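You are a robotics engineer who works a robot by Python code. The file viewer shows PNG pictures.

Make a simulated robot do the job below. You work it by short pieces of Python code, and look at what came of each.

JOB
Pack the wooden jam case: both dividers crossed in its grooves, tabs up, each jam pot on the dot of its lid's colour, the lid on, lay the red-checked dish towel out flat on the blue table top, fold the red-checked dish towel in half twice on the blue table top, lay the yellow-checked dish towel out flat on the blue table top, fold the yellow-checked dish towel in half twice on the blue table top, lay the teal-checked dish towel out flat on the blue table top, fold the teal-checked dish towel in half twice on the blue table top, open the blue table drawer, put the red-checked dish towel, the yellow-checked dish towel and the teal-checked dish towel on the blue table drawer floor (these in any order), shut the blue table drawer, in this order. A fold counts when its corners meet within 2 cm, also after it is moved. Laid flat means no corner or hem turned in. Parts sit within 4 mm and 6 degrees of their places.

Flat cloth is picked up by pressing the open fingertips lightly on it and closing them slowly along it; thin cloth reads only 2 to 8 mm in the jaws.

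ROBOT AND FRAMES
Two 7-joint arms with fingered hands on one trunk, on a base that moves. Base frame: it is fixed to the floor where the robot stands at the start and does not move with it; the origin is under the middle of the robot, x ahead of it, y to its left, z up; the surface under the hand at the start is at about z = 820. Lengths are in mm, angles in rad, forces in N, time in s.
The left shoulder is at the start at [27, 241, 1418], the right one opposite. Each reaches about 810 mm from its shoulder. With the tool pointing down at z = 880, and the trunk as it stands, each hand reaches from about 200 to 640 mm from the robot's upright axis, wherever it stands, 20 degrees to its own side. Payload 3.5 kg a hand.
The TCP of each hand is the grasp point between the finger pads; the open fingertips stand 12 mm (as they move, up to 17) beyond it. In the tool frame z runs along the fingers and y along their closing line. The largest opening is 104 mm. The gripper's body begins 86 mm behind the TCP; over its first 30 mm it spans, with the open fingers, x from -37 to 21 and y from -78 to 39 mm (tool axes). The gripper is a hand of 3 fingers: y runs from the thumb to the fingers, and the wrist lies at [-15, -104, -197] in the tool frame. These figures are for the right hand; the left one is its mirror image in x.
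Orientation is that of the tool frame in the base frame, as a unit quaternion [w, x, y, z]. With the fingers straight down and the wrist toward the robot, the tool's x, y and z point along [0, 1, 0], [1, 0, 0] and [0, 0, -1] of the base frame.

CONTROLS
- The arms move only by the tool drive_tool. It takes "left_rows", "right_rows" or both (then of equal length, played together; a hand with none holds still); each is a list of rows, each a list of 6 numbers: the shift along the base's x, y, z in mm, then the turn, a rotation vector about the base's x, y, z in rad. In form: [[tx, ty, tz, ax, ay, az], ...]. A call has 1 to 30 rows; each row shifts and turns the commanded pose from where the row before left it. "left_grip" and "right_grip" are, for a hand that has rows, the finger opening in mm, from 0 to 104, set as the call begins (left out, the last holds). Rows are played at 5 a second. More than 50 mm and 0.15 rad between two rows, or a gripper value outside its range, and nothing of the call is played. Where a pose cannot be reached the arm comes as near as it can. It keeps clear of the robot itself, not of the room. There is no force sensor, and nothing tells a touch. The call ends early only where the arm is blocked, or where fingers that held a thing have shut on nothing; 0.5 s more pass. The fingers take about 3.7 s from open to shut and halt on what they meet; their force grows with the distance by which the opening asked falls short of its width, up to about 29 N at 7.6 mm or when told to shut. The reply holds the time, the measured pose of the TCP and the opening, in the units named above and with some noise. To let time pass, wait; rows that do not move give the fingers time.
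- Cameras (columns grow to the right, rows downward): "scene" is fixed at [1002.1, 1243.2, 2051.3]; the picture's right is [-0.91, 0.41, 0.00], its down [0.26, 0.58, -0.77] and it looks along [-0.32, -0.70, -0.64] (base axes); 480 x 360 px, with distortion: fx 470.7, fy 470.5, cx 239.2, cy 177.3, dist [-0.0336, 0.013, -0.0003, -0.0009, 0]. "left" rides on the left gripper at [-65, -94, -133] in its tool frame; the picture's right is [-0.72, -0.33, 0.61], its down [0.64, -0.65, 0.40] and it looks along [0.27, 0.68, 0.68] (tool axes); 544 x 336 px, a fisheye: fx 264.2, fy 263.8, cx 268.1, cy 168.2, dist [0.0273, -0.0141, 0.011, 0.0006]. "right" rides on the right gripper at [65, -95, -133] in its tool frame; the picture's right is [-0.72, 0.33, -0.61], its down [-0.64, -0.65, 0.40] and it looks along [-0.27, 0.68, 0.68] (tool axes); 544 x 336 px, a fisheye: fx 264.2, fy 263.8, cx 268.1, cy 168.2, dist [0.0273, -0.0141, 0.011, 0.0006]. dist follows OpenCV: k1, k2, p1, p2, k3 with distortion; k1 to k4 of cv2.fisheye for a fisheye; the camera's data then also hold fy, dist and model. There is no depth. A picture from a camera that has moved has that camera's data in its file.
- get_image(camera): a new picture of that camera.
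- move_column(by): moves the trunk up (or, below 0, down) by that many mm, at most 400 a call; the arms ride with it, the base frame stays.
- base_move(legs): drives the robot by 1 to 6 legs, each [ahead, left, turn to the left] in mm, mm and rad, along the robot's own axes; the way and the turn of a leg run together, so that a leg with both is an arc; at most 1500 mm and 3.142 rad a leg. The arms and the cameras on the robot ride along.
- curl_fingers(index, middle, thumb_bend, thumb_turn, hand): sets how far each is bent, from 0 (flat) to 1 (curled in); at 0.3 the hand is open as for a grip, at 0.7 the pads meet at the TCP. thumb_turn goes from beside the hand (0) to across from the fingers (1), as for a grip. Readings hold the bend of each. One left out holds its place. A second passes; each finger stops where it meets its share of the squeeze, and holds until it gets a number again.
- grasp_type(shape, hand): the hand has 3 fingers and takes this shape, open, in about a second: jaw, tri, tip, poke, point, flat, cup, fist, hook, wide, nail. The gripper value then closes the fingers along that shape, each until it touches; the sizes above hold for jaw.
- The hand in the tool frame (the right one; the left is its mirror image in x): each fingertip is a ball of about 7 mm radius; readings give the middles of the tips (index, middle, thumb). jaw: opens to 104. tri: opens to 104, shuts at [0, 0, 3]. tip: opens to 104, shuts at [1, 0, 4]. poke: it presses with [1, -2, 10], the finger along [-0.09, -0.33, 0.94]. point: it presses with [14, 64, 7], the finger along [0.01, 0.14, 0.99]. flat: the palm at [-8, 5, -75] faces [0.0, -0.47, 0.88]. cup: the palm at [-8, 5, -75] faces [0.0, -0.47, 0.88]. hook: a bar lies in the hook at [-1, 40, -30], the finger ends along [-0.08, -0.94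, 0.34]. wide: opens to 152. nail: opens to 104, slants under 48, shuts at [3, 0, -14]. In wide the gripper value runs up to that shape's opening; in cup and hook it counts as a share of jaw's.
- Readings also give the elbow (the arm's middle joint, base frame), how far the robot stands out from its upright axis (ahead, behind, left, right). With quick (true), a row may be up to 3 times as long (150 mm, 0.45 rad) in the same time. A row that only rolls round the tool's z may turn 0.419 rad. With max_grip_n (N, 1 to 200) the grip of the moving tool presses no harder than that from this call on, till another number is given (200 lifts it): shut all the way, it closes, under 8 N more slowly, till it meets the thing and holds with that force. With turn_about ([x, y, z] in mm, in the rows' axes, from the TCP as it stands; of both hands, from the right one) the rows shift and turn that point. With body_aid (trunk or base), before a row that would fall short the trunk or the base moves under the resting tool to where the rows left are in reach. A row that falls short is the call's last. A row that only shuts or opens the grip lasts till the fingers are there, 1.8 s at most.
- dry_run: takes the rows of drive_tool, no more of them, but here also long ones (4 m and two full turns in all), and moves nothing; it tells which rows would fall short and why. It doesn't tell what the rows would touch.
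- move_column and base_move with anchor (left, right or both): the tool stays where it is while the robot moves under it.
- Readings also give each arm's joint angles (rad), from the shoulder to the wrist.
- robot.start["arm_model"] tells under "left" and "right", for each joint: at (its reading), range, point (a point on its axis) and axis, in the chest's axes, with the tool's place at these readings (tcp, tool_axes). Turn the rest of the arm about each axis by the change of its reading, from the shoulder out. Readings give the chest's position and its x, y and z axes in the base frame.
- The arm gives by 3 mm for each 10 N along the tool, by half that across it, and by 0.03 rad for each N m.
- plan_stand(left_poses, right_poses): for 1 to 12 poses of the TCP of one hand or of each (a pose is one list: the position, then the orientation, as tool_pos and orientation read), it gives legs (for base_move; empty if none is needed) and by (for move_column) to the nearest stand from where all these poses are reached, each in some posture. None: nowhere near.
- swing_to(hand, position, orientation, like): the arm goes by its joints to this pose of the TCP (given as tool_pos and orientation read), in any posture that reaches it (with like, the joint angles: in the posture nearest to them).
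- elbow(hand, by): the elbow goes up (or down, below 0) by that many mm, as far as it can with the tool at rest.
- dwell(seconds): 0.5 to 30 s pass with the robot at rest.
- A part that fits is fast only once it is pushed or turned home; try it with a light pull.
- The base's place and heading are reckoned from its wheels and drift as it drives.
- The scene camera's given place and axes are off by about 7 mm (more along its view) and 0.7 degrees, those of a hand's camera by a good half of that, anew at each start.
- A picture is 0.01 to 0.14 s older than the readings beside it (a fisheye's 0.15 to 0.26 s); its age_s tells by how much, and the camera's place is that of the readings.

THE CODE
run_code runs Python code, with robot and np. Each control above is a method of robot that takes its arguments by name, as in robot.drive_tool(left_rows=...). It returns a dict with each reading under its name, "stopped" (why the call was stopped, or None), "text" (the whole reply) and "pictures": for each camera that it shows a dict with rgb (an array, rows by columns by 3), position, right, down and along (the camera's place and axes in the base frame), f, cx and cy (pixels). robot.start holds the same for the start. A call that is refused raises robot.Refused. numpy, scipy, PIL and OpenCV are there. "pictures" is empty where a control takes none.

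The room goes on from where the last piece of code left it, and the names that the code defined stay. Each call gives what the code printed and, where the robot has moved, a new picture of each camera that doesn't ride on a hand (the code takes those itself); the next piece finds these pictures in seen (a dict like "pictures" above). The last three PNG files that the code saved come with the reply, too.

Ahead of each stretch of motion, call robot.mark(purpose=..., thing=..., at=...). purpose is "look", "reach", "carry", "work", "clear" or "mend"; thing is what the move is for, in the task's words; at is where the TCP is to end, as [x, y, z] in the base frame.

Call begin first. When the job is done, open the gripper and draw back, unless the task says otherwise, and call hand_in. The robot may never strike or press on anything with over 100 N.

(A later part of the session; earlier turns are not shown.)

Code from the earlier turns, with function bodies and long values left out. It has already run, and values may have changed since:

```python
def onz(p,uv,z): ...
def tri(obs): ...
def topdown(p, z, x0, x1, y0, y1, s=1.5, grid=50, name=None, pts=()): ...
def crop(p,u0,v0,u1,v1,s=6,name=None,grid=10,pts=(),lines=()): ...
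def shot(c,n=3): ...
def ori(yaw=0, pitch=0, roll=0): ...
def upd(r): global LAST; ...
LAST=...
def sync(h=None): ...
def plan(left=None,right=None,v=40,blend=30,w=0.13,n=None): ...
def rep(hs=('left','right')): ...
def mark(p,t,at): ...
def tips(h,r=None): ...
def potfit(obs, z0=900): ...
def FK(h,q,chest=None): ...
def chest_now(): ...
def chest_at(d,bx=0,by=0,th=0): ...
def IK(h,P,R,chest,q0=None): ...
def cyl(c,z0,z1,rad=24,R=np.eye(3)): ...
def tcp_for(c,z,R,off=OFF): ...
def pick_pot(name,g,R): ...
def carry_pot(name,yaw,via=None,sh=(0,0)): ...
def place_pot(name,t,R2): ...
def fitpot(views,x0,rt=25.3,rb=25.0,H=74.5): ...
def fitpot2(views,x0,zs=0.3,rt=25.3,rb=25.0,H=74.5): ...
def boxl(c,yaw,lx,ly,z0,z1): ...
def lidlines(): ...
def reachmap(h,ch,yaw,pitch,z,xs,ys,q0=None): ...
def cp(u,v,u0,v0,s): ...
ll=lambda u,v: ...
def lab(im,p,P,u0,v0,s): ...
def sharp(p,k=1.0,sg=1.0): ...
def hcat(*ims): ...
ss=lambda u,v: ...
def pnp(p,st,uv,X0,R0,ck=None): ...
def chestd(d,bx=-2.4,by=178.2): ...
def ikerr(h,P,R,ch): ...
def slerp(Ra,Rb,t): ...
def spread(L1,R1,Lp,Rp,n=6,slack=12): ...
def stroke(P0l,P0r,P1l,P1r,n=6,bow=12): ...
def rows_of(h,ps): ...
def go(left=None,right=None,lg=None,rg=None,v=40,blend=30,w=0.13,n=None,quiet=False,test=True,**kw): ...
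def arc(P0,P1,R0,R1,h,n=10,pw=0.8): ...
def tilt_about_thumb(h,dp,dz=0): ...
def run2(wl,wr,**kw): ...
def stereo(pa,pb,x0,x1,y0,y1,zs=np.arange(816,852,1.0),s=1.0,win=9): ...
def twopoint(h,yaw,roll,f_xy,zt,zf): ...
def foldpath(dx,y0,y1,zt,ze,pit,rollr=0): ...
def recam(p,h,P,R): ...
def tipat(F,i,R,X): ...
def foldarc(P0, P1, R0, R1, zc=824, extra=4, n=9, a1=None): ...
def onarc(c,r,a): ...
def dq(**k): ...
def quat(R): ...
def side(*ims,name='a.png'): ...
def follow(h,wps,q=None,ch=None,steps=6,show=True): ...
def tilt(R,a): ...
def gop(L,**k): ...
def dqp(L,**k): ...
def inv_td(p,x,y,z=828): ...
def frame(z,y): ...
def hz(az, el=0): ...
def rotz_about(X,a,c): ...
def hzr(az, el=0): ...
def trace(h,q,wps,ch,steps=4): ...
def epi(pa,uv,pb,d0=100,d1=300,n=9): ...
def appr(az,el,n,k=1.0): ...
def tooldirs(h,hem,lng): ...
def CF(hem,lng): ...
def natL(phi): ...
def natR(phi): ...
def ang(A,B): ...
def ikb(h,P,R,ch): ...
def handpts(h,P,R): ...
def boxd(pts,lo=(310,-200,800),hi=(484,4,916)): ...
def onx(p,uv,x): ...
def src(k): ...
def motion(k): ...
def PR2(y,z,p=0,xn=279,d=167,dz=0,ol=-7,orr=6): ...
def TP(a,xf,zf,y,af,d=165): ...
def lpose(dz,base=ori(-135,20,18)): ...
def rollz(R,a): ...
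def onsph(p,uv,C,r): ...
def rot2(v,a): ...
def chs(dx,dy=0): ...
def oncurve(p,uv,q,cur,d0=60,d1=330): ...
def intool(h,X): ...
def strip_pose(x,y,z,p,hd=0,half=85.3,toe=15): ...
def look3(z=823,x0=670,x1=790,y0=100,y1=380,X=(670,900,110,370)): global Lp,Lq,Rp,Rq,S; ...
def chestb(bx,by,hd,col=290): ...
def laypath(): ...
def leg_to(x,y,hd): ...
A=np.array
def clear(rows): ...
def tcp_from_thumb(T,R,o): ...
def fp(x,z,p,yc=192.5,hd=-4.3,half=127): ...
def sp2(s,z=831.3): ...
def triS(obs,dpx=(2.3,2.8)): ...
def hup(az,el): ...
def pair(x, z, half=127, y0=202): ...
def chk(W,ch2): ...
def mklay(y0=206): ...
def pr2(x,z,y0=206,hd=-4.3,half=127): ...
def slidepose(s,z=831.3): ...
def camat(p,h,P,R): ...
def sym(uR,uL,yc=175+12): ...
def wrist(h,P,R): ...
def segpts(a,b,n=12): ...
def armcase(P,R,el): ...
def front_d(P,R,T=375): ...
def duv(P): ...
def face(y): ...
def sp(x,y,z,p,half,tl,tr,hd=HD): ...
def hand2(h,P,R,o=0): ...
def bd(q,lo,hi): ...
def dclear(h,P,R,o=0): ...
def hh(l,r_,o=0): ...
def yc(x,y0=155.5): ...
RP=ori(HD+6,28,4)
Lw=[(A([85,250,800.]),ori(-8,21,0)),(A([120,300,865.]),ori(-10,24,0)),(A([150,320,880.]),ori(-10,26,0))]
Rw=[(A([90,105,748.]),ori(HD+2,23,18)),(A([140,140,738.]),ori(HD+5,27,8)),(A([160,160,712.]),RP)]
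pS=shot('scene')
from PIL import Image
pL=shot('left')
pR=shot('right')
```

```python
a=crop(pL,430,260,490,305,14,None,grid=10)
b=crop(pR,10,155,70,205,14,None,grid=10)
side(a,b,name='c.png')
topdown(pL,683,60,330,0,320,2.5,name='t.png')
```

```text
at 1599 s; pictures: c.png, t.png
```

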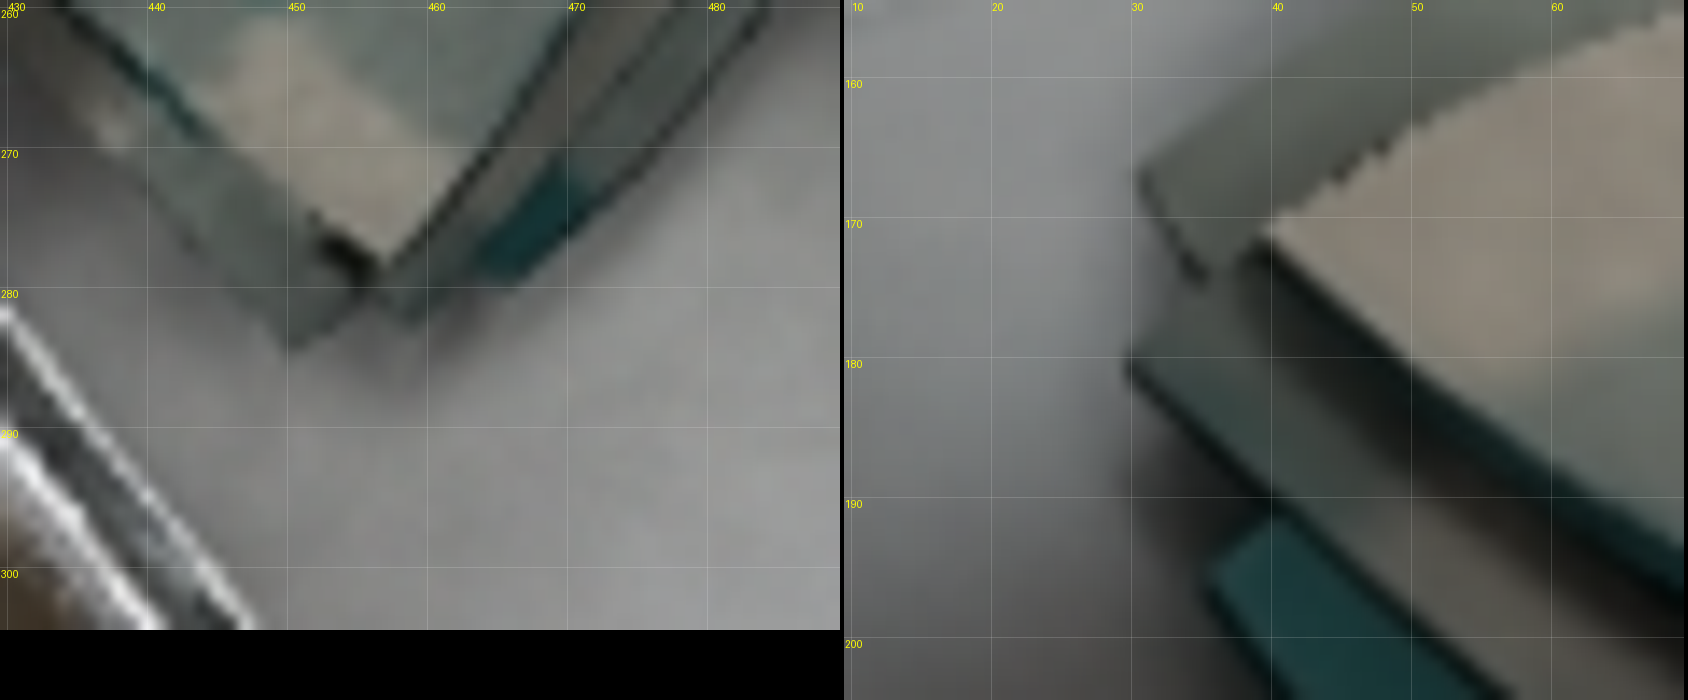

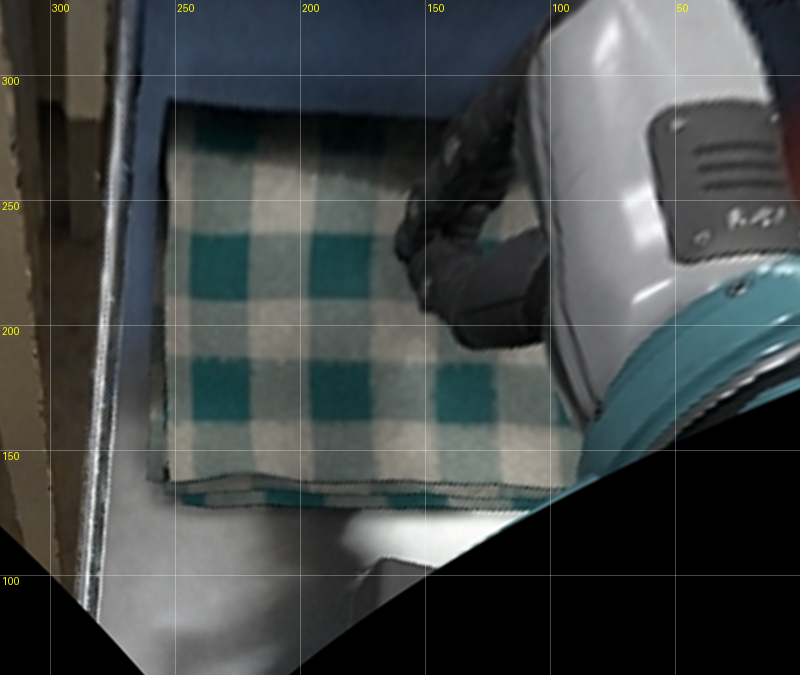

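```python
prs2=[((457,278.5),(39.3,171)),((450.3,284.5),(30.5,167)),((458.5,283),(29.5,180.5)),((465.5,280.3),(35,196.5))]
Xs=[]
for (l1,r1) in prs2:
    X,res=tri([(pL,l1),(pR,r1)]); Xs.append(X); print(np.round(X,1),np.round(res,1).ravel(),duv(X).round())
Xs=A(Xs)
print(np.round(np.linalg.norm(Xs[:,None]-Xs[None],axis=2),1))
print(duv(A([126,150,680.])),duv(A([124,50,680.])))
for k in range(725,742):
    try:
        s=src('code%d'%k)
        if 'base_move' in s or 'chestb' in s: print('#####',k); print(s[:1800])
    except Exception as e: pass
```

```text
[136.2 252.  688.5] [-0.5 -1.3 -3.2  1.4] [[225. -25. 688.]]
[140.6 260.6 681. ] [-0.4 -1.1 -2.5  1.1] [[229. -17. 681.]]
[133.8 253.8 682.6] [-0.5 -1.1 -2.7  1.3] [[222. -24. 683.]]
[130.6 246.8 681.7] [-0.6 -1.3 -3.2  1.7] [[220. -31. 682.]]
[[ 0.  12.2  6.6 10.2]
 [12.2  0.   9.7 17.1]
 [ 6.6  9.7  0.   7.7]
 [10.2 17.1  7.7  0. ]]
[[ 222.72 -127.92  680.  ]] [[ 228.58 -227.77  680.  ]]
at 1599 s; pictures: none, as the robot has not moved
```

```python
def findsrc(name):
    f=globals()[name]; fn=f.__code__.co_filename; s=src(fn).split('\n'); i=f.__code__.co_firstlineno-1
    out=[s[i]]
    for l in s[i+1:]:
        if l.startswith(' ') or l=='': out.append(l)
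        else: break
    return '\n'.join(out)
for n in ['trace','chestb','leg_to','follow','chest_now','go','upd','sync','dclear','sp','tcp_from_thumb','gop','clear']:
    print(findsrc(n)); print()
```

```text
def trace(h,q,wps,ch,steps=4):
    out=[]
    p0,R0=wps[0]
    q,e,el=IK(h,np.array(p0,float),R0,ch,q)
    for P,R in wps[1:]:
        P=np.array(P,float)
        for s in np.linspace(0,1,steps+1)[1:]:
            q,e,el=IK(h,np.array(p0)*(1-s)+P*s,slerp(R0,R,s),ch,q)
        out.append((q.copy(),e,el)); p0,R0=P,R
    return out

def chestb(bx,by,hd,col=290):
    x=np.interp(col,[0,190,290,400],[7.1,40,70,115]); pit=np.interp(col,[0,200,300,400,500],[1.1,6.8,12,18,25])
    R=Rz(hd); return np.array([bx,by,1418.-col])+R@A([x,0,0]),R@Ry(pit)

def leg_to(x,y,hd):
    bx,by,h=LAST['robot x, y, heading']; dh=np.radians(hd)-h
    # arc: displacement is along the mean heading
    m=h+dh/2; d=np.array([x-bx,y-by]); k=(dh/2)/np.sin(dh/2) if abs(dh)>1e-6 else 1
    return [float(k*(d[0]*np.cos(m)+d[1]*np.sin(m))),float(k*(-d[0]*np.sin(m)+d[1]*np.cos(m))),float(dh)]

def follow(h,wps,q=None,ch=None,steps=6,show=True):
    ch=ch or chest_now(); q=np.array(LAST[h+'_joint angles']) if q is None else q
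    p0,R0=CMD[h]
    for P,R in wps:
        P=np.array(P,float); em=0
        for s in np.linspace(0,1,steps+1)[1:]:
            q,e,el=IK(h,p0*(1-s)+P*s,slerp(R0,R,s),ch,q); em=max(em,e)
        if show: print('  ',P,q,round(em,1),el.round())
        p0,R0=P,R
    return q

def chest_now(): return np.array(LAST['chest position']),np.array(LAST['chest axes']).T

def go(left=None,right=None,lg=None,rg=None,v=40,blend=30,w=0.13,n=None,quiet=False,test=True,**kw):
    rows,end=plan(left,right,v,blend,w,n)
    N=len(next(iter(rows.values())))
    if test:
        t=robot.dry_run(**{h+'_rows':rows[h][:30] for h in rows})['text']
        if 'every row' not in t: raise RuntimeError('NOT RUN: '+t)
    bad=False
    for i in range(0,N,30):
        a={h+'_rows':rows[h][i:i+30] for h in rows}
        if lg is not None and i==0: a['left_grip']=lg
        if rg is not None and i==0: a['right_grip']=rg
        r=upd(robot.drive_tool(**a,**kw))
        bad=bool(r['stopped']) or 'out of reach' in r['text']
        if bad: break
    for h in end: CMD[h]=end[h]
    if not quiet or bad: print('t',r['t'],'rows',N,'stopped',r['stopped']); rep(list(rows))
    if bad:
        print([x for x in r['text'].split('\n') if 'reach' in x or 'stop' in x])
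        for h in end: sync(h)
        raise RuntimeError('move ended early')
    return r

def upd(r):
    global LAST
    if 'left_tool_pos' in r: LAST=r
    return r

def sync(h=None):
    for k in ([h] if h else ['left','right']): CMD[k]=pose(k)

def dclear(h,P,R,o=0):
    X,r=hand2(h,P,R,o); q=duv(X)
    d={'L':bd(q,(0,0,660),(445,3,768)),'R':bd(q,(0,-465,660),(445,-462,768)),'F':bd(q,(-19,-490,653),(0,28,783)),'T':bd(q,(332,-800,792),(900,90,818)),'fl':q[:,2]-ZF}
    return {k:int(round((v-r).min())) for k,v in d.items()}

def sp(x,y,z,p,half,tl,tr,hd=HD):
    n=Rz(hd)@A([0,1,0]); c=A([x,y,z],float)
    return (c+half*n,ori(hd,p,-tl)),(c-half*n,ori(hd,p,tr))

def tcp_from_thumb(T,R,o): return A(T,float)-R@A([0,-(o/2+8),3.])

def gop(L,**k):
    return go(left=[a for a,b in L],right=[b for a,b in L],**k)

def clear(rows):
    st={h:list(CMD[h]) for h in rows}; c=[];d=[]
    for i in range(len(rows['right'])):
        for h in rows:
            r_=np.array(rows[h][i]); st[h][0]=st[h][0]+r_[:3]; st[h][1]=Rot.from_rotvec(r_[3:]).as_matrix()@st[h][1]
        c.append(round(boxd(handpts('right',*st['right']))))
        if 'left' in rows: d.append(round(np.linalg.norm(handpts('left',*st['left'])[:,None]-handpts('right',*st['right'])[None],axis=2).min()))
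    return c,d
at 1599 s; pictures: none, as the robot has not moved
```

```python
print(LAST['robot x, y, heading'], LAST['chest position'], [k for k in LAST.keys()])
print({k:LAST[k] for k in LAST if 'stand' in k or 'out' in k})
RS=ori(-5,30,0)
Lw=[(A([215,285,885.]),ori(-8,28,0)),(A([290,235,885.]),RS)]
Rw=[(A([218,151,708.]),RP),(A([175,125,765.]),ori(2,28,4)),(A([115,40,850.]),ori(0,28,4)),(A([60,-70,890.]),ori(-5,28,4))]
q=follow('left',Lw); qr=follow('right',Rw)
for P,R in Rw: print(dclear('right',P,R))
rows,end=plan(Lw,Rw,35,20,0.13,None); print(clear(rows)); print(dq(left=Lw,right=Rw,v=35))
b0=A([-441.9,138.7,0]); b1=A([-385,100,-50.])
for s in np.linspace(0,1,6):
    b=b0*(1-s)+b1*s; ch=chestb(*b,290)
    q,e,el=IK('left',Lw[-1][0],RS,ch,q); print(b.round(),q,round(e,1),el.round())
wps=[Lw[-1],((425,160,850),RS),((425,160,833),RS),((262,160,833),RS),((300,160,870),RS),((575,160,860),RS),((590,160,833),RS),((412,160,833),RS),((250,230,885),RS)]
for w,(qq,e,el) in zip(wps[1:],trace('left',q,wps,ch)): print(w[0],qq,round(e,1),el.round())
print([j['range'] for j in robot.start['arm_model']['left']['joints']] if 'joints' in robot.start['arm_model']['left'] else robot.start['arm_model']['left'].keys())
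```

```text
[-444.3, 137.3, -0.009] [-374.2, 135.7, 1128.9] ['stopped', 'text', 't', 'left_tool_pos', 'left_orientation', 'left_gripper_width', 'left_shape', 'left_bend', 'left_fingertips', 'left_joint angles', 'left_elbow', 'right_tool_pos', 'right_orientation', 'right_gripper_width', 'right_shape', 'right_bend', 'right_fingertips', 'right_joint angles', 'right_elbow', "right joints allow a turn about the tool's z of", 'trunk travel left (down, up)', 'robot x, y, heading', 'stands out', 'chest position', 'chest axes', 'pictures']
{"right joints allow a turn about the tool's z of": [0.698, -1.396], 'stands out': [700.0, 240.0, 530.0, 290.0]}
   [215. 285. 885.] [ 1.21  0.7  -1.21  1.8   0.17 -0.99  1.16] 0.0 [-135.  548. 1002.]
   [290. 235. 885.] [ 1.29  0.41 -1.22  1.38  0.11 -0.91  1.16] 0.0 [ -91.  468. 1002.]
   [218. 151. 708.] [ 1.13  0.04 -1.59  1.   -0.26 -0.88  1.77] 0.0 [-113.  -91.  945.]
   [175. 125. 765.] [ 1.18  0.27 -1.58  1.5  -0.17 -1.13  1.66] 0.0 [-110. -161.  958.]
   [115.  40. 850.] [ 1.24  0.63 -1.52  2.07 -0.06 -1.38  1.58] 0.0 [-132. -261.  995.]
   [ 60. -70. 890.] [ 1.24  1.03 -1.49  2.43 -0.02 -1.41  1.61] 0.0 [-203. -351. 1037.]
{'L': 60, 'R': 256, 'F': 98, 'T': 20, 'fl': 17}
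{'L': 111, 'R': 245, 'F': 97, 'T': 41, 'fl': 74}
{'L': 229, 'R': 221, 'F': 137, 'T': 100, 'fl': 159}
{'L': 334, 'R': 149, 'F': 156, 'T': 159, 'fl': 199}
([141, 142, 147, 150, 154, 163, 175, 190, 205, 219, 231, 236], [138, 132, 115, 109, 107, 115, 132, 154, 169, 189, 208, 217])
every row is in reach
[-442.  139.    0.] [ 1.3   0.39 -1.23  1.38  0.11 -0.91  1.16] 0.0 [ -90.  469. 1001.]
[-431.  131.  -10.] [ 1.14  0.7  -1.08  1.68  0.08 -1.03  1.19] 0.0 [-66. 489. 989.]
[-419.  123.  -20.] [ 0.92  1.01 -0.9   1.92  0.07 -1.09  1.28] 0.0 [ -46.  503. 1001.]
[-408.  115.  -30.] [ 0.73  1.41 -0.89  2.11  0.04 -1.07  1.61] 0.0 [ -19.  509. 1074.]
[-396.  108.  -40.] [ 0.71  1.81 -1.15  2.25 -0.11 -1.03  2.07] 0.0 [  10.  471. 1170.]
[-385.  100.  -50.] [ 0.75  2.09 -1.49  2.32 -0.34 -1.02  2.43] 0.0 [  28.  412. 1231.]
(425, 160, 850) [ 0.8   1.65 -1.2   1.77 -0.04 -0.84  2.03] 0.0 [  95.  373. 1127.]
(425, 160, 833) [ 0.78  1.61 -1.22  1.74 -0.08 -0.84  2.07] 0.0 [  99.  368. 1118.]
(262, 160, 833) [ 0.68  1.76 -1.41  2.35 -0.28 -1.35  2.29] 0.0 [  82.  387. 1152.]
(300, 160, 870) [ 0.74  1.85 -1.3   2.3  -0.14 -1.19  2.2 ] 0.0 [  70.  394. 1176.]
(575, 160, 860) [ 1.15  1.24 -1.21  0.87  0.35 -0.36  1.35] 0.0 [ 137.  283. 1061.]
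(590, 160, 833) [ 1.19  1.09 -1.26  0.57  0.41 -0.21  1.28] 0.0 [ 143.  242. 1041.]
(412, 160, 833) [ 0.83  1.64 -1.28  1.8  -0.1  -0.88  2.1 ] 0.0 [  96.  372. 1122.]
(250, 230, 885) [ 0.79  2.11 -1.59  2.45 -0.39 -1.14  2.42] 0.0 [  20.  418. 1232.]
dict_keys(['at', 'range', 'point', 'axis', 'slides', 'tcp', 'tool_axes'])
at 1599 s; pictures: scene
```

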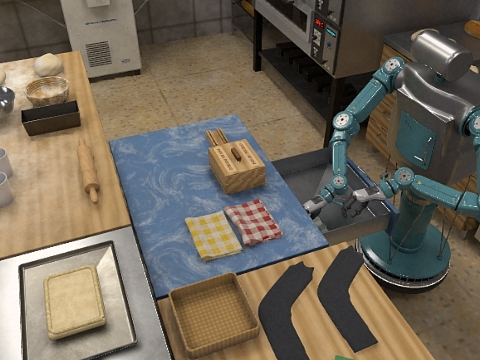

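```python
print(robot.start['arm_model']['left']['range'])
for yaw in (-5,-20,10):
  for hd in (-45,):
    RS=ori(yaw,30,0); print('yaw',yaw,hd)
    P0=A([330,190,880.])
    q=follow('left',[(P0,RS)],show=True)
    b0=A([-444,137,0]); b1=A([-385,100,hd*1.])
    for s in np.linspace(0,1,6):
        b=b0*(1-s)+b1*s; ch=chestb(*b,290)
        q,e,el=IK('left',P0,RS,ch,q)
    print(b.round(),q,round(e,1),el.round())
    wps=[(P0,RS),((425,160,833),RS),((262,160,833),RS),((300,160,870),RS),((575,160,833),RS),((412,160,833),RS),((300,200,885),RS)]
    for w,(qq,e,el) in zip(wps[1:],trace('left',q,wps,ch)): print(w[0],qq,round(e,1),el.round())
```

```text
[[-1.15192, 2.96706], [-0.40143, 2.56563], [-2.56563, 2.56563], [0.03491, 2.51327], [-2.86234, 2.86234], [-2.00713, 2.00713], [-3.00197, 3.00197]]
yaw -5 -45
   [330. 190. 880.] [ 1.36  0.18 -1.24  1.02  0.11 -0.79  1.15] 0.0 [ -72.  401. 1014.]
[-385.  100.  -45.] [ 0.75  1.79 -1.19  2.18 -0.07 -1.04  2.07] 0.0 [  52.  428. 1164.]
(425, 160, 833) [ 0.81  1.47 -1.12  1.7  -0.04 -0.85  1.88] 0.0 [  89.  387. 1085.]
(262, 160, 833) [ 0.67  1.64 -1.27  2.32 -0.23 -1.35  2.14] 0.0 [  70.  413. 1122.]
(300, 160, 870) [ 0.74  1.71 -1.18  2.27 -0.08 -1.21  2.04] 0.0 [  63.  420. 1143.]
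(575, 160, 833) [ 1.22  1.02 -1.23  0.67  0.31 -0.3   1.31] 0.0 [ 132.  267. 1037.]
(412, 160, 833) [ 0.89  1.5  -1.22  1.76 -0.05 -0.89  1.92] 0.0 [  87.  390. 1092.]
(300, 200, 885) [ 0.85  1.86 -1.33  2.29 -0.12 -1.09  2.11] 0.0 [  37.  438. 1176.]
yaw -20 -45
   [330. 190. 880.] [ 1.42  0.28 -1.33  1.    0.43 -0.48  0.86] 0.0 [ -70.  429. 1028.]
[-385.  100.  -45.] [ 0.89  1.88 -1.38  2.1  -0.34 -0.68  2.18] 0.0 [  31.  442. 1178.]
(425, 160, 833) [ 0.92  1.55 -1.3   1.63 -0.27 -0.49  2.04] 0.0 [  81.  400. 1104.]
(262, 160, 833) [ 0.82  1.77 -1.49  2.27 -0.48 -1.    2.22] 0.0 [  50.  431. 1151.]
(300, 160, 870) [ 0.86  1.83 -1.37  2.21 -0.31 -0.84  2.12] 0.0 [  41.  436. 1167.]
(575, 160, 833) [ 1.32  0.96 -1.5   0.35 -0.11  0.21  1.8 ] 0.0 [ 137.  245. 1040.]
(412, 160, 833) [ 1.09  1.58 -1.49  1.69 -0.29 -0.53  2.07] 0.0 [  78.  404. 1109.]
(300, 200, 885) [ 1.08  1.96 -1.57  2.21 -0.36 -0.7   2.14] 0.0 [   6.  459. 1180.]
yaw 10 -45
   [330. 190. 880.] [ 1.37  0.03 -1.24  0.89 -0.04 -1.02  1.33] 0.0 [ -70.  355. 1017.]
[-385.  100.  -45.] [ 0.82  1.64 -1.14  2.18  0.1  -1.4   1.99] 0.0 [  72.  411. 1126.]
(425, 160, 833) [ 0.89  1.34 -1.11  1.68  0.06 -1.19  1.83] 0.0 [ 101.  362. 1060.]
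(262, 160, 833) [ 0.73  1.47 -1.22  2.3  -0.06 -1.68  2.09] 0.0 [  85.  390. 1080.]
(300, 160, 870) [ 0.82  1.53 -1.14  2.25  0.06 -1.57  1.98] 0.0 [  83.  397. 1101.]
(575, 160, 833) [ 1.22  0.91 -1.11  0.64  0.13 -0.62  1.45] 0.0 [ 134.  237. 1027.]
(412, 160, 833) [ 0.91  1.37 -1.16  1.74  0.06 -1.23  1.87] 0.0 [ 100.  366. 1066.]
(300, 200, 885) [ 0.85  1.71 -1.22  2.3   0.08 -1.46  2.05] 0.0 [  62.  421. 1141.]
at 1599 s; pictures: none, as the robot has not moved
```

```python
print(onz(pS,(329,151),0).round(),onz(pS,(367,143),0).round(),onz(pS,(470,225),0).round())
RS=ori(-5,30,0)
Lw=[(A([200,300,885.]),ori(-8,28,0)),(A([320,205,880.]),RS)]
Rw=[(A([217,151,708.]),RP),(A([175,125,765.]),ori(2,28,4)),(A([115,40,850.]),ori(0,28,4)),(A([70,-60,885.]),ori(-5,28,4))]
rows,end=plan(Lw,Rw,30,15,0.13,None); print(clear(rows)); print(dq(left=Lw,right=Rw,v=30))
mark('reach','red-checked dish towel',[320,205,880])
go(left=Lw,right=Rw,lg=0,v=30,blend=15,max_grip_n=8)
print(LAST['robot x, y, heading'], LAST['chest position'])
```

```text
[-730. -960.    0.] [-1043.  -926.     0.] [-1106.    36.     0.]
([141, 142, 145, 149, 151, 157, 165, 176, 189, 201, 212, 222, 226], [140, 134, 120, 111, 105, 107, 116, 120, 129, 142, 160, 178, 186])
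every row is in reach
t 1602.4 rows 13 stopped None
left [318.7 205.1 879.8] [-4.9 29.9 -0. ] w 0.0 err [-1.3  0.1 -0.2] [-0.   0.1  0. ] q [1.34, 0.25, -1.24, 1.14, 0.11, -0.82, 1.15] elb [-77.0, 423.0, 1009.0]
right [ 69.9 -59.6 885. ] [-4.8 27.9  4.1] w 0.0 err [-0.1  0.4  0. ] [0.1 0.1 0.3] q [1.28, 0.98, -1.52, 2.38, -0.02, -1.41, 1.62] elb [-190.0, -342.0, 1036.0]
[-444.3, 137.3, -0.009] [-374.0, 135.8, 1129.5]
at 1602 s; pictures: scene
```

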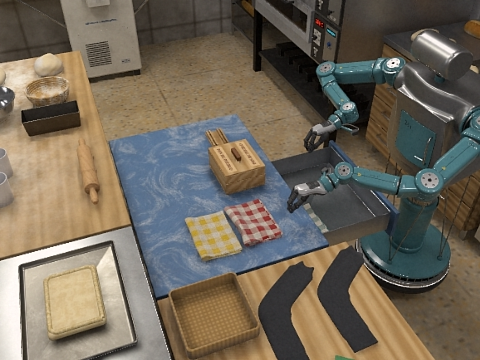

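```python
pLa=shot('left'); pSa=shot('scene')
topdown(pLa,824,200,720,-50,350,1.8,name='t0.png')
leg=leg_to(-385,100,-46); print(leg)
mark('reach','yellow-checked dish towel',[320,205,880])
r=upd(robot.base_move(legs=[leg],anchor='left')); print(r['stopped'], r['text'][:300]); sync(); rep(); print(LAST['robot x, y, heading'], LAST['chest position'])
pLb=shot('left')
topdown(pLb,824,200,720,-50,350,1.8,name='t1.png')
```

```text
[71.06104978649587, -11.143454389586314, -0.7938514559173916]
None t: 1609.3
left_tool_pos: [319.7, 197.8, 879.9]
left_orientation: [0.193, 0.715, 0.649, 0.173]
left_gripper_width: 0.0
left_shape: jaw
left_bend: [0.7, 0.71, 0.7, 1.0]
left_fingertips: [[-6.4, 4.4, 3.9], [11.4, 1.9, 3.0], [0.0, -6.2, 2.7]]
left_joint angles: [0.717, 1.88, -1.251, 2.217, -0.15, -1.028
left [319.7 197.8 879.9] [-5.5 30.  -0.2] w 0.0 err [0. 0. 0.] [0. 0. 0.] q [0.72, 1.88, -1.25, 2.22, -0.15, -1.03, 2.2] elb [49.0, 420.0, 1187.0]
right [-170.  -407.7  885. ] [-51.   28.1   4. ] w 0.0 err [0. 0. 0.] [0. 0. 0.] q [1.28, 0.98, -1.52, 2.38, -0.02, -1.41, 1.62] elb [-553.0, -416.0, 1036.0]
[-385.4, 104.2, -0.816] [-337.2, 47.9, 1129.5]
at 1609 s; pictures: scene, t0.png, t1.png
```

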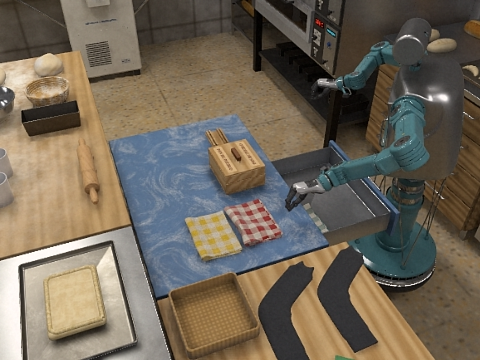

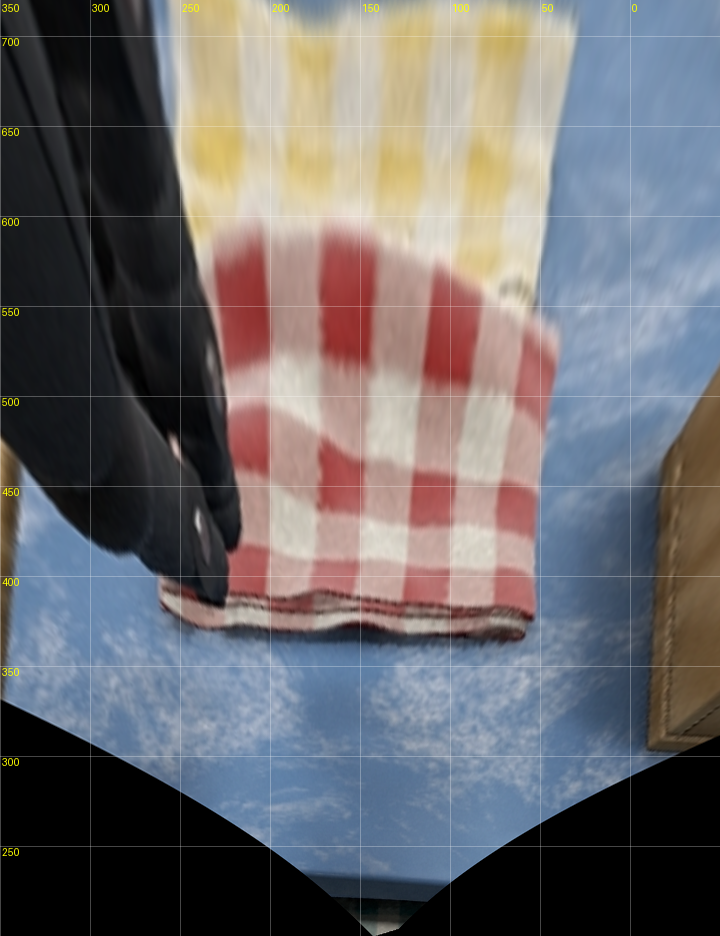

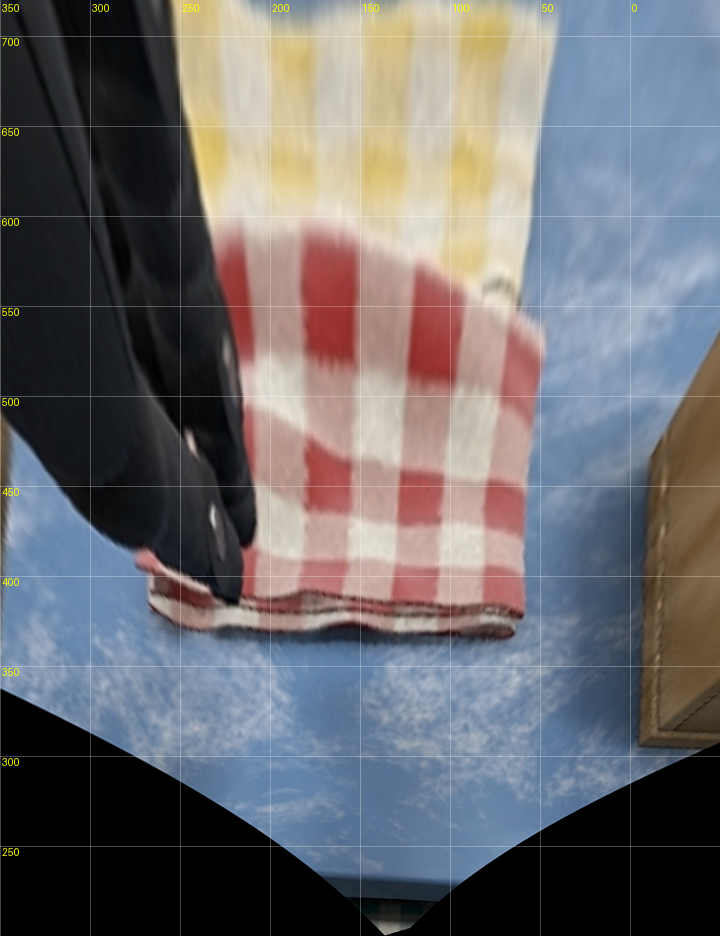

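```python
RS=ori(-5,30,0)
mark('reach','red-checked dish towel',[428,165,833])
go(left=[(A([400,172,868.]),RS),(A([428,165,850.]),RS),(A([428,165,837.]),RS)],v=20,blend=12,max_grip_n=8)
go(left=[(A([428,165,833.]),RS)],v=3,max_grip_n=8)
pLc=shot('left')
Image.fromarray(pLc['rgb'].astype(np.uint8)).resize((1088,672),Image.LANCZOS).save('l.png')
```

```text
t 1611.7 rows 9 stopped None
left [428.4 164.7 837.5] [-4.9 30.  -0.2] w 0.0 err [ 0.4 -0.3  0.5] [-0.2 -0.   0. ] q [0.74, 1.53, -1.09, 1.7, -0.05, -0.82, 1.94] elb [91.0, 383.0, 1101.0]
t 1612.6 rows 3 stopped None
left [427.9 164.  836.4] [-4.9 30.2 -0.3] w 0.0 err [-0.1 -1.   3.4] [-0.3 -0.2 -0.1] q [0.74, 1.53, -1.09, 1.7, -0.06, -0.83, 1.95] elb [91.0, 382.0, 1099.0]
at 1613 s; pictures: scene, l.png
```

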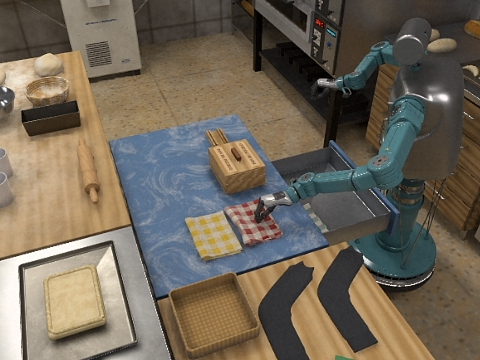

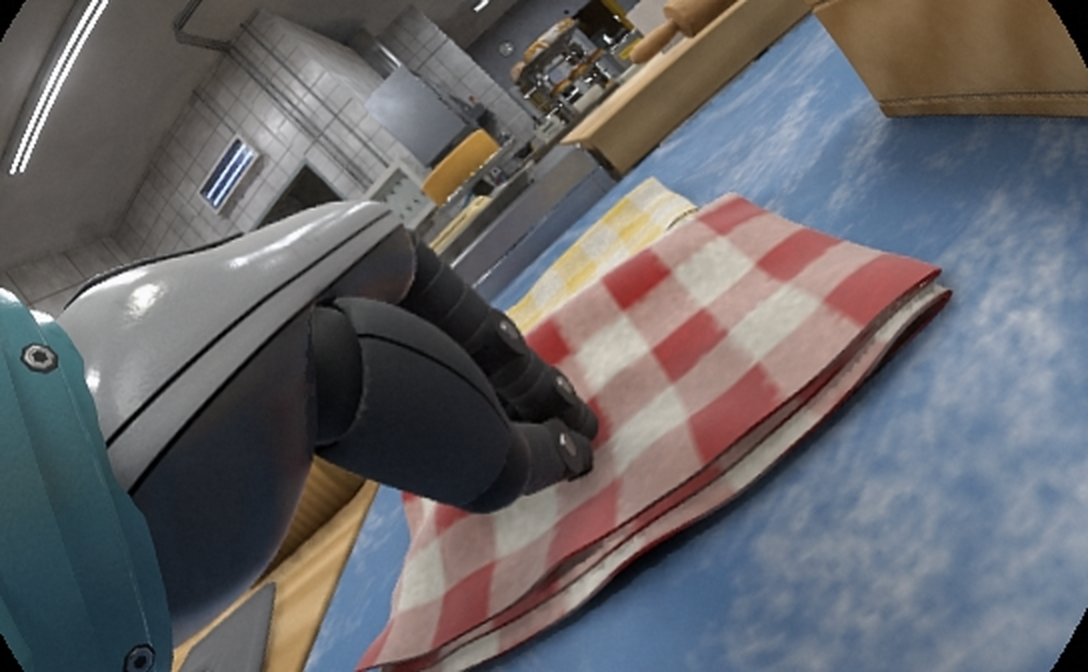

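```python
mark('carry','red-checked dish towel',[272,163,835])
RS2=ori(-6.5,30,0)
go(left=[(A([420,165,835.]),RS),(A([272,163,835.]),RS2)],v=12,blend=3,max_grip_n=8)
pLc=shot('left'); pSc=shot('scene')
Image.fromarray(pLc['rgb'].astype(np.uint8)).resize((1088,672),Image.LANCZOS).save('l.png')
a=topdown(pLc,822,150,400,30,300,3,name=None)
b=topdown(pSc,824,150,720,0,330,1.6,name=None)
side(a,b,name='t.png')
```

```text
t 1616.1 rows 15 stopped None
left [272.7 162.6 836.5] [-6.5 30.  -0.1] w 0.0 err [ 0.7 -0.4  1.5] [-0.1 -0.  -0.1] q [0.59, 1.72, -1.24, 2.3, -0.26, -1.27, 2.21] elb [72.0, 405.0, 1145.0]
at 1616 s; pictures: scene, l.png, t.png
```

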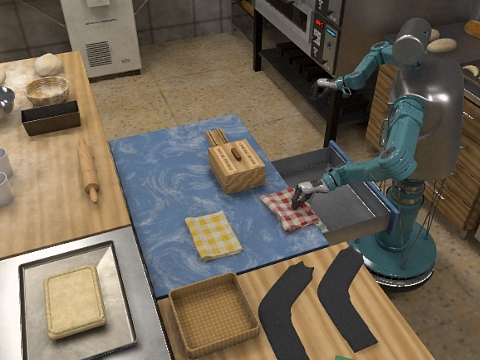

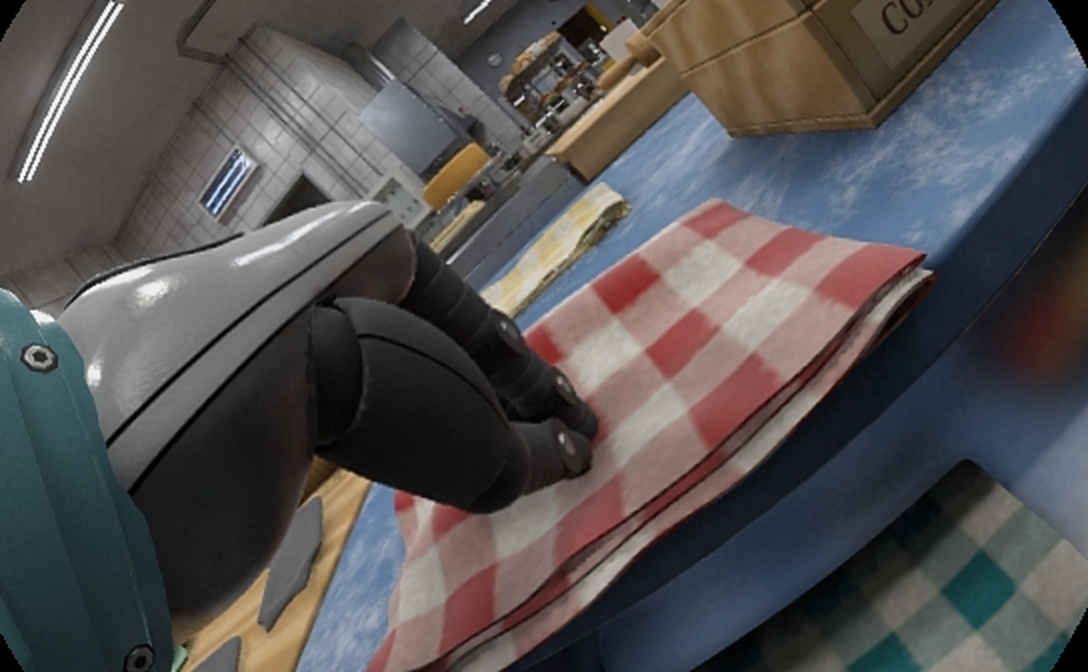

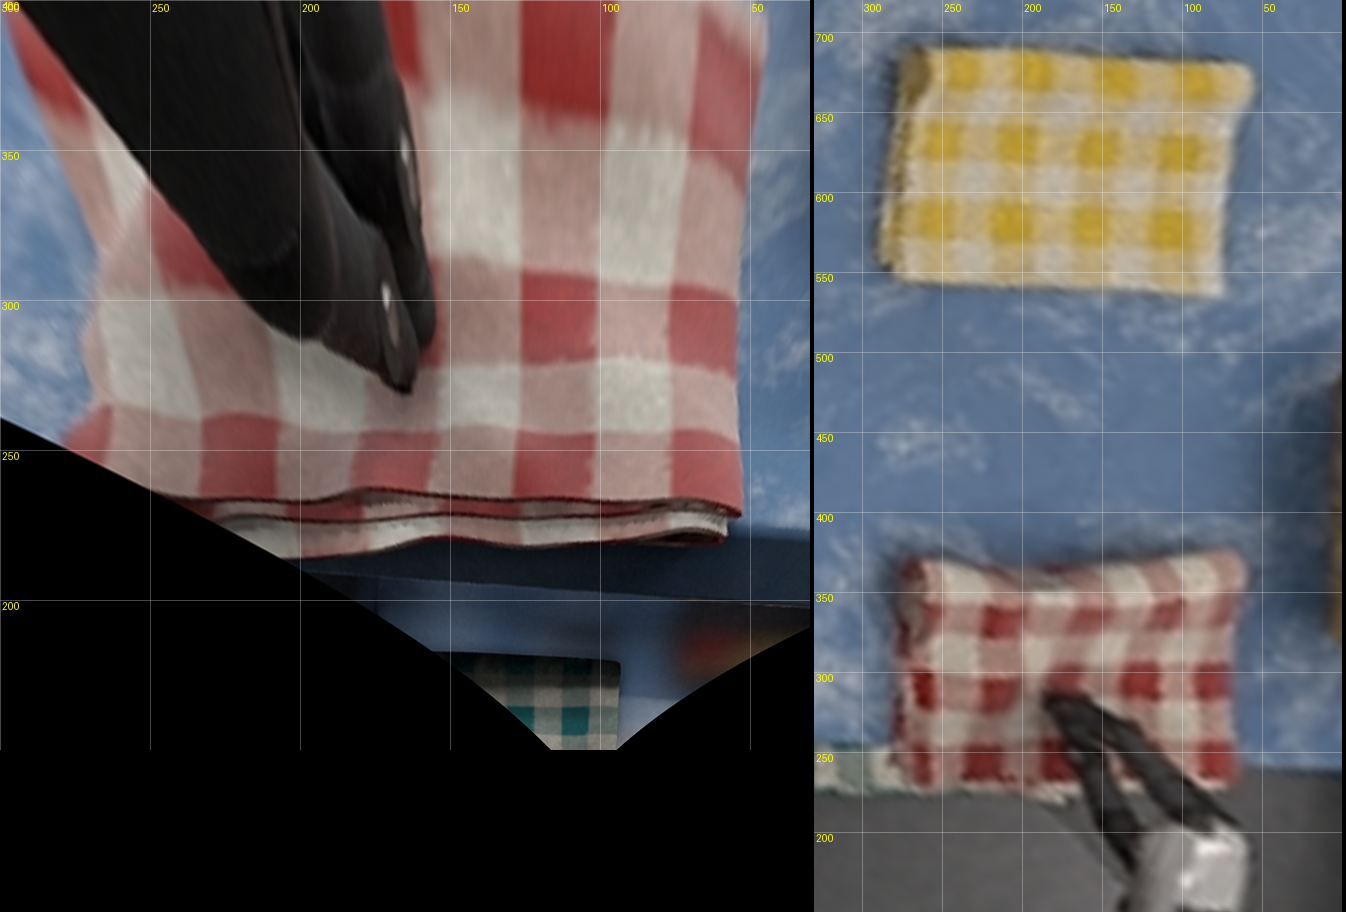

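```python
RS3=ori(-9.2,30,0)
go(left=[(A([259,163,835.]),RS3)],v=6,max_grip_n=8)
pLc=shot('left')
a=topdown(pLc,822,150,400,30,300,3,name='t.png')
for uv in [(462,128),(467,138),(464,131)]: print(onz(pLc,uv,828).round(1),onz(pLc,uv,819).round(1))
Image.fromarray(pLc['rgb'].astype(np.uint8)).resize((1088,672),Image.LANCZOS).save('l.png')
```

```text
t 1617.3 rows 4 stopped None
left [259.2 162.3 836.2] [-9.1 30.  -0. ] w 0.0 err [ 0.2 -0.7  1.2] [-0.  -0.   0.1] q [0.57, 1.74, -1.26, 2.33, -0.32, -1.26, 2.24] elb [70.0, 407.0, 1151.0]
[201.8  61.1 828. ] [212.9  53.3 819. ]
[194.4  66.2 828. ] [204.7  59.  819. ]
[199.2  62.6 828. ] [210.  55. 819.]
at 1617 s; pictures: scene, t.png, l.png
```

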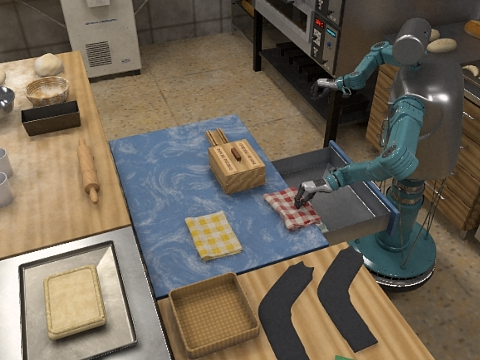

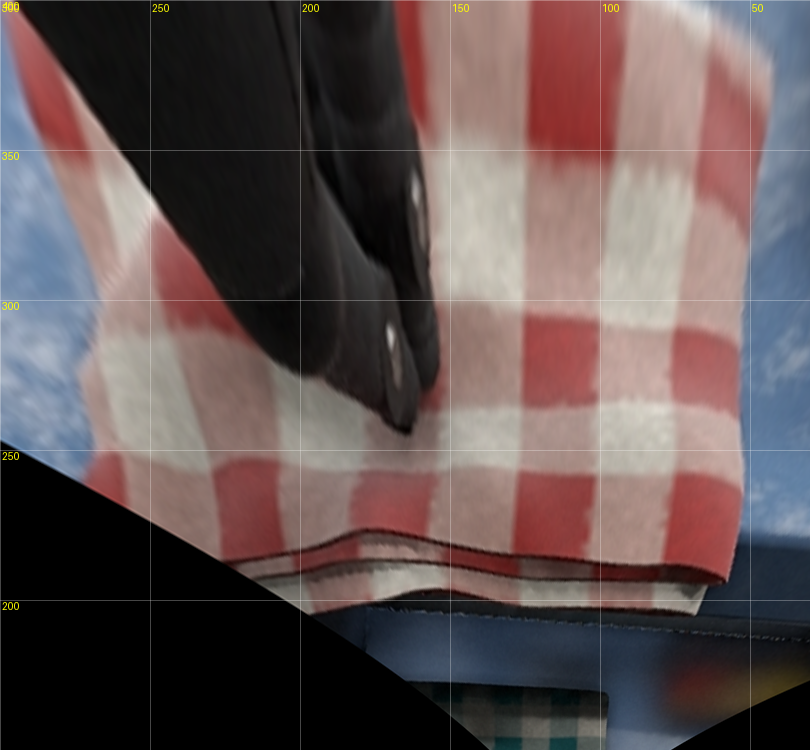

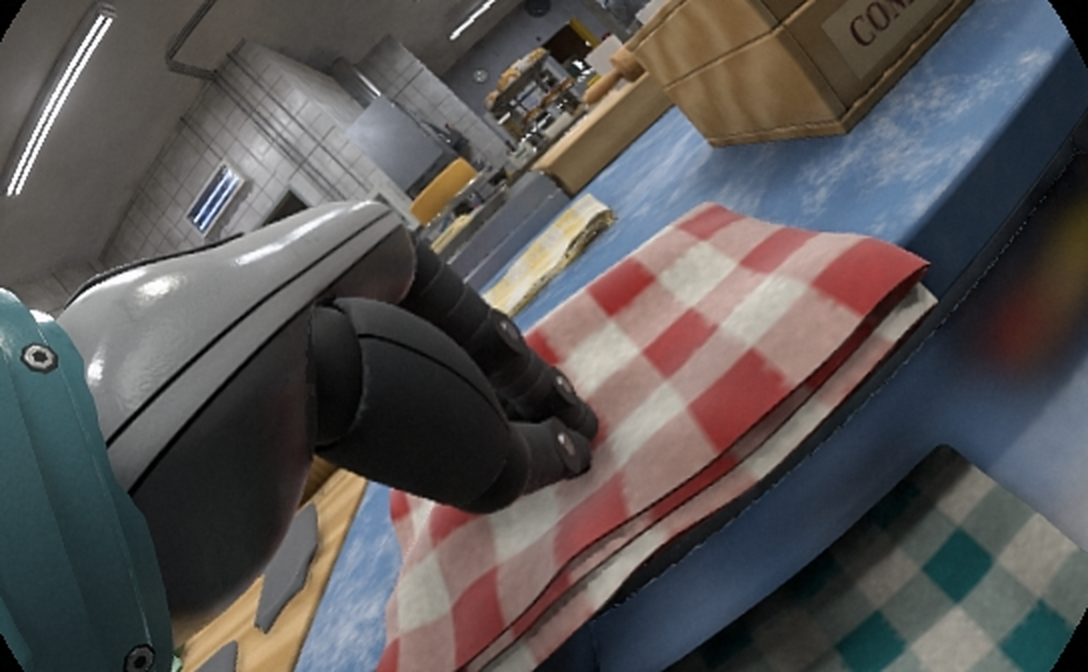

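```python
RY=ori(-4,31,0)
mark('reach','yellow-checked dish towel',[580,164,836])
W=[(A([259,163,852.]),RS3),(A([300,163,872.]),ori(-8,30,0)),(A([545,164,866.]),RY),(A([580,164,852.]),RY),(A([580,164,839.]),RY)]
print(dq(left=W+[(A([580,164,833.]),RY)],v=35))
go(left=W,v=32,blend=14,max_grip_n=8)
go(left=[(A([580,164,834.5]),RY)],v=3,max_grip_n=8)
pLc=shot('left')
Image.fromarray(pLc['rgb'].astype(np.uint8)).resize((1088,672),Image.LANCZOS).save('l.png')
a=topdown(pLc,824,480,720,20,300,3,name='t.png')
```

```text
every row is in reach
t 1620.4 rows 13 stopped None
left [580.5 163.  839. ] [-4.5 30.9  0.3] w 0.0 err [ 0.5 -1.   0. ] [ 0.3  0.  -0.3] q [1.09, 1.04, -0.95, 0.68, 0.28, -0.32, 1.17] elb [131.0, 263.0, 1029.0]
t 1621.4 rows 3 stopped None
left [580.2 163.1 836.4] [-4.4 31.   0.2] w 0.0 err [ 0.2 -0.9  1.9] [ 0.2 -0.  -0.3] q [1.08, 1.03, -0.94, 0.66, 0.26, -0.3, 1.18] elb [131.0, 261.0, 1027.0]
at 1622 s; pictures: scene, l.png, t.png
```

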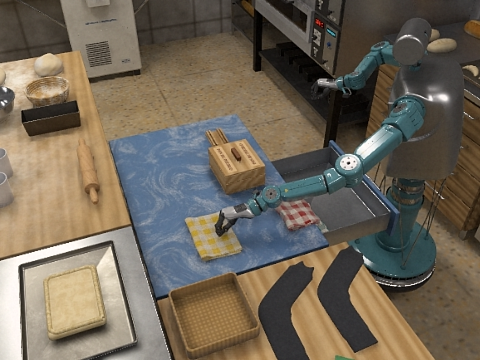

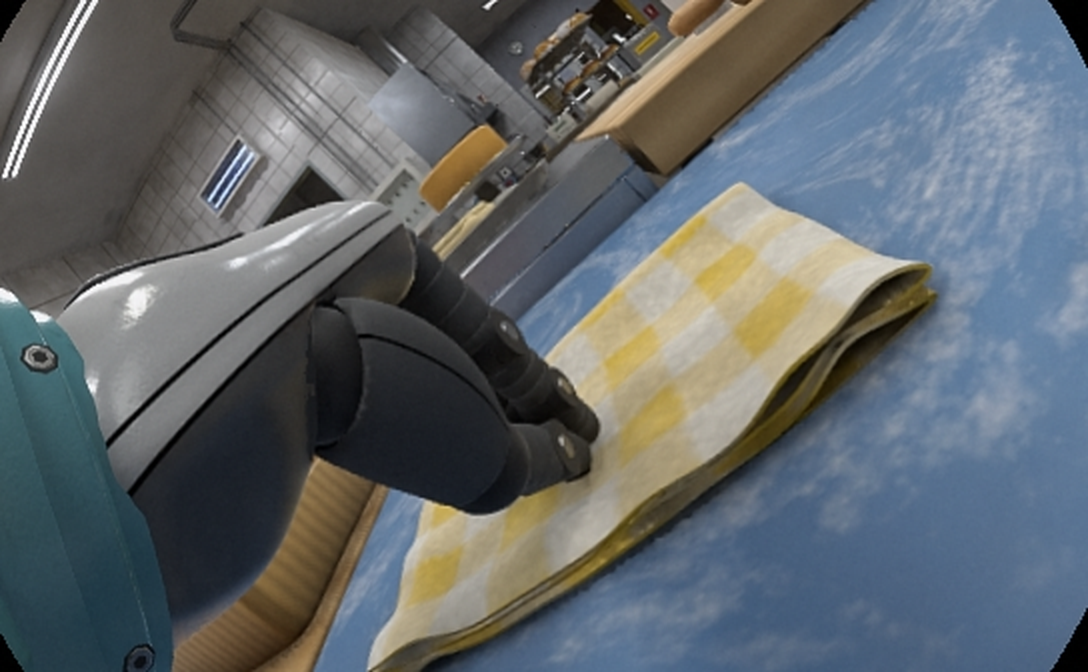

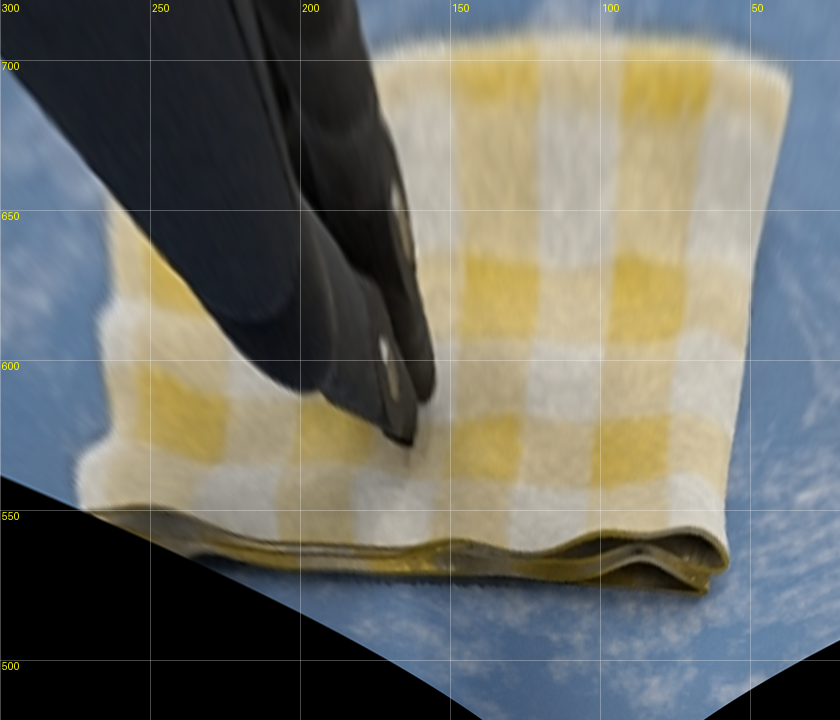

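```python
mark('carry','yellow-checked dish towel',[440,163,835])
go(left=[(A([572,164,835.]),RY),(A([440,163,835.]),RY)],v=12,blend=3,max_grip_n=8)
pLc=shot('left'); pSc=shot('scene')
Image.fromarray(pLc['rgb'].astype(np.uint8)).resize((1088,672),Image.LANCZOS).save('l.png')
a=topdown(pLc,824,330,580,20,300,3,name=None)
b=topdown(pSc,824,150,620,0,330,1.8,name=None)
side(a,b,name='t.png')
```

```text
t 1625.4 rows 14 stopped None
left [440.8 162.3 836.6] [-4.4 31.3  0.3] w 0.0 err [ 0.8 -0.7  1.6] [ 0.2 -0.3 -0.2] q [0.56, 1.48, -0.86, 1.65, -0.06, -0.83, 1.89] elb [92.0, 378.0, 1085.0]
at 1626 s; pictures: scene, l.png, t.png
```

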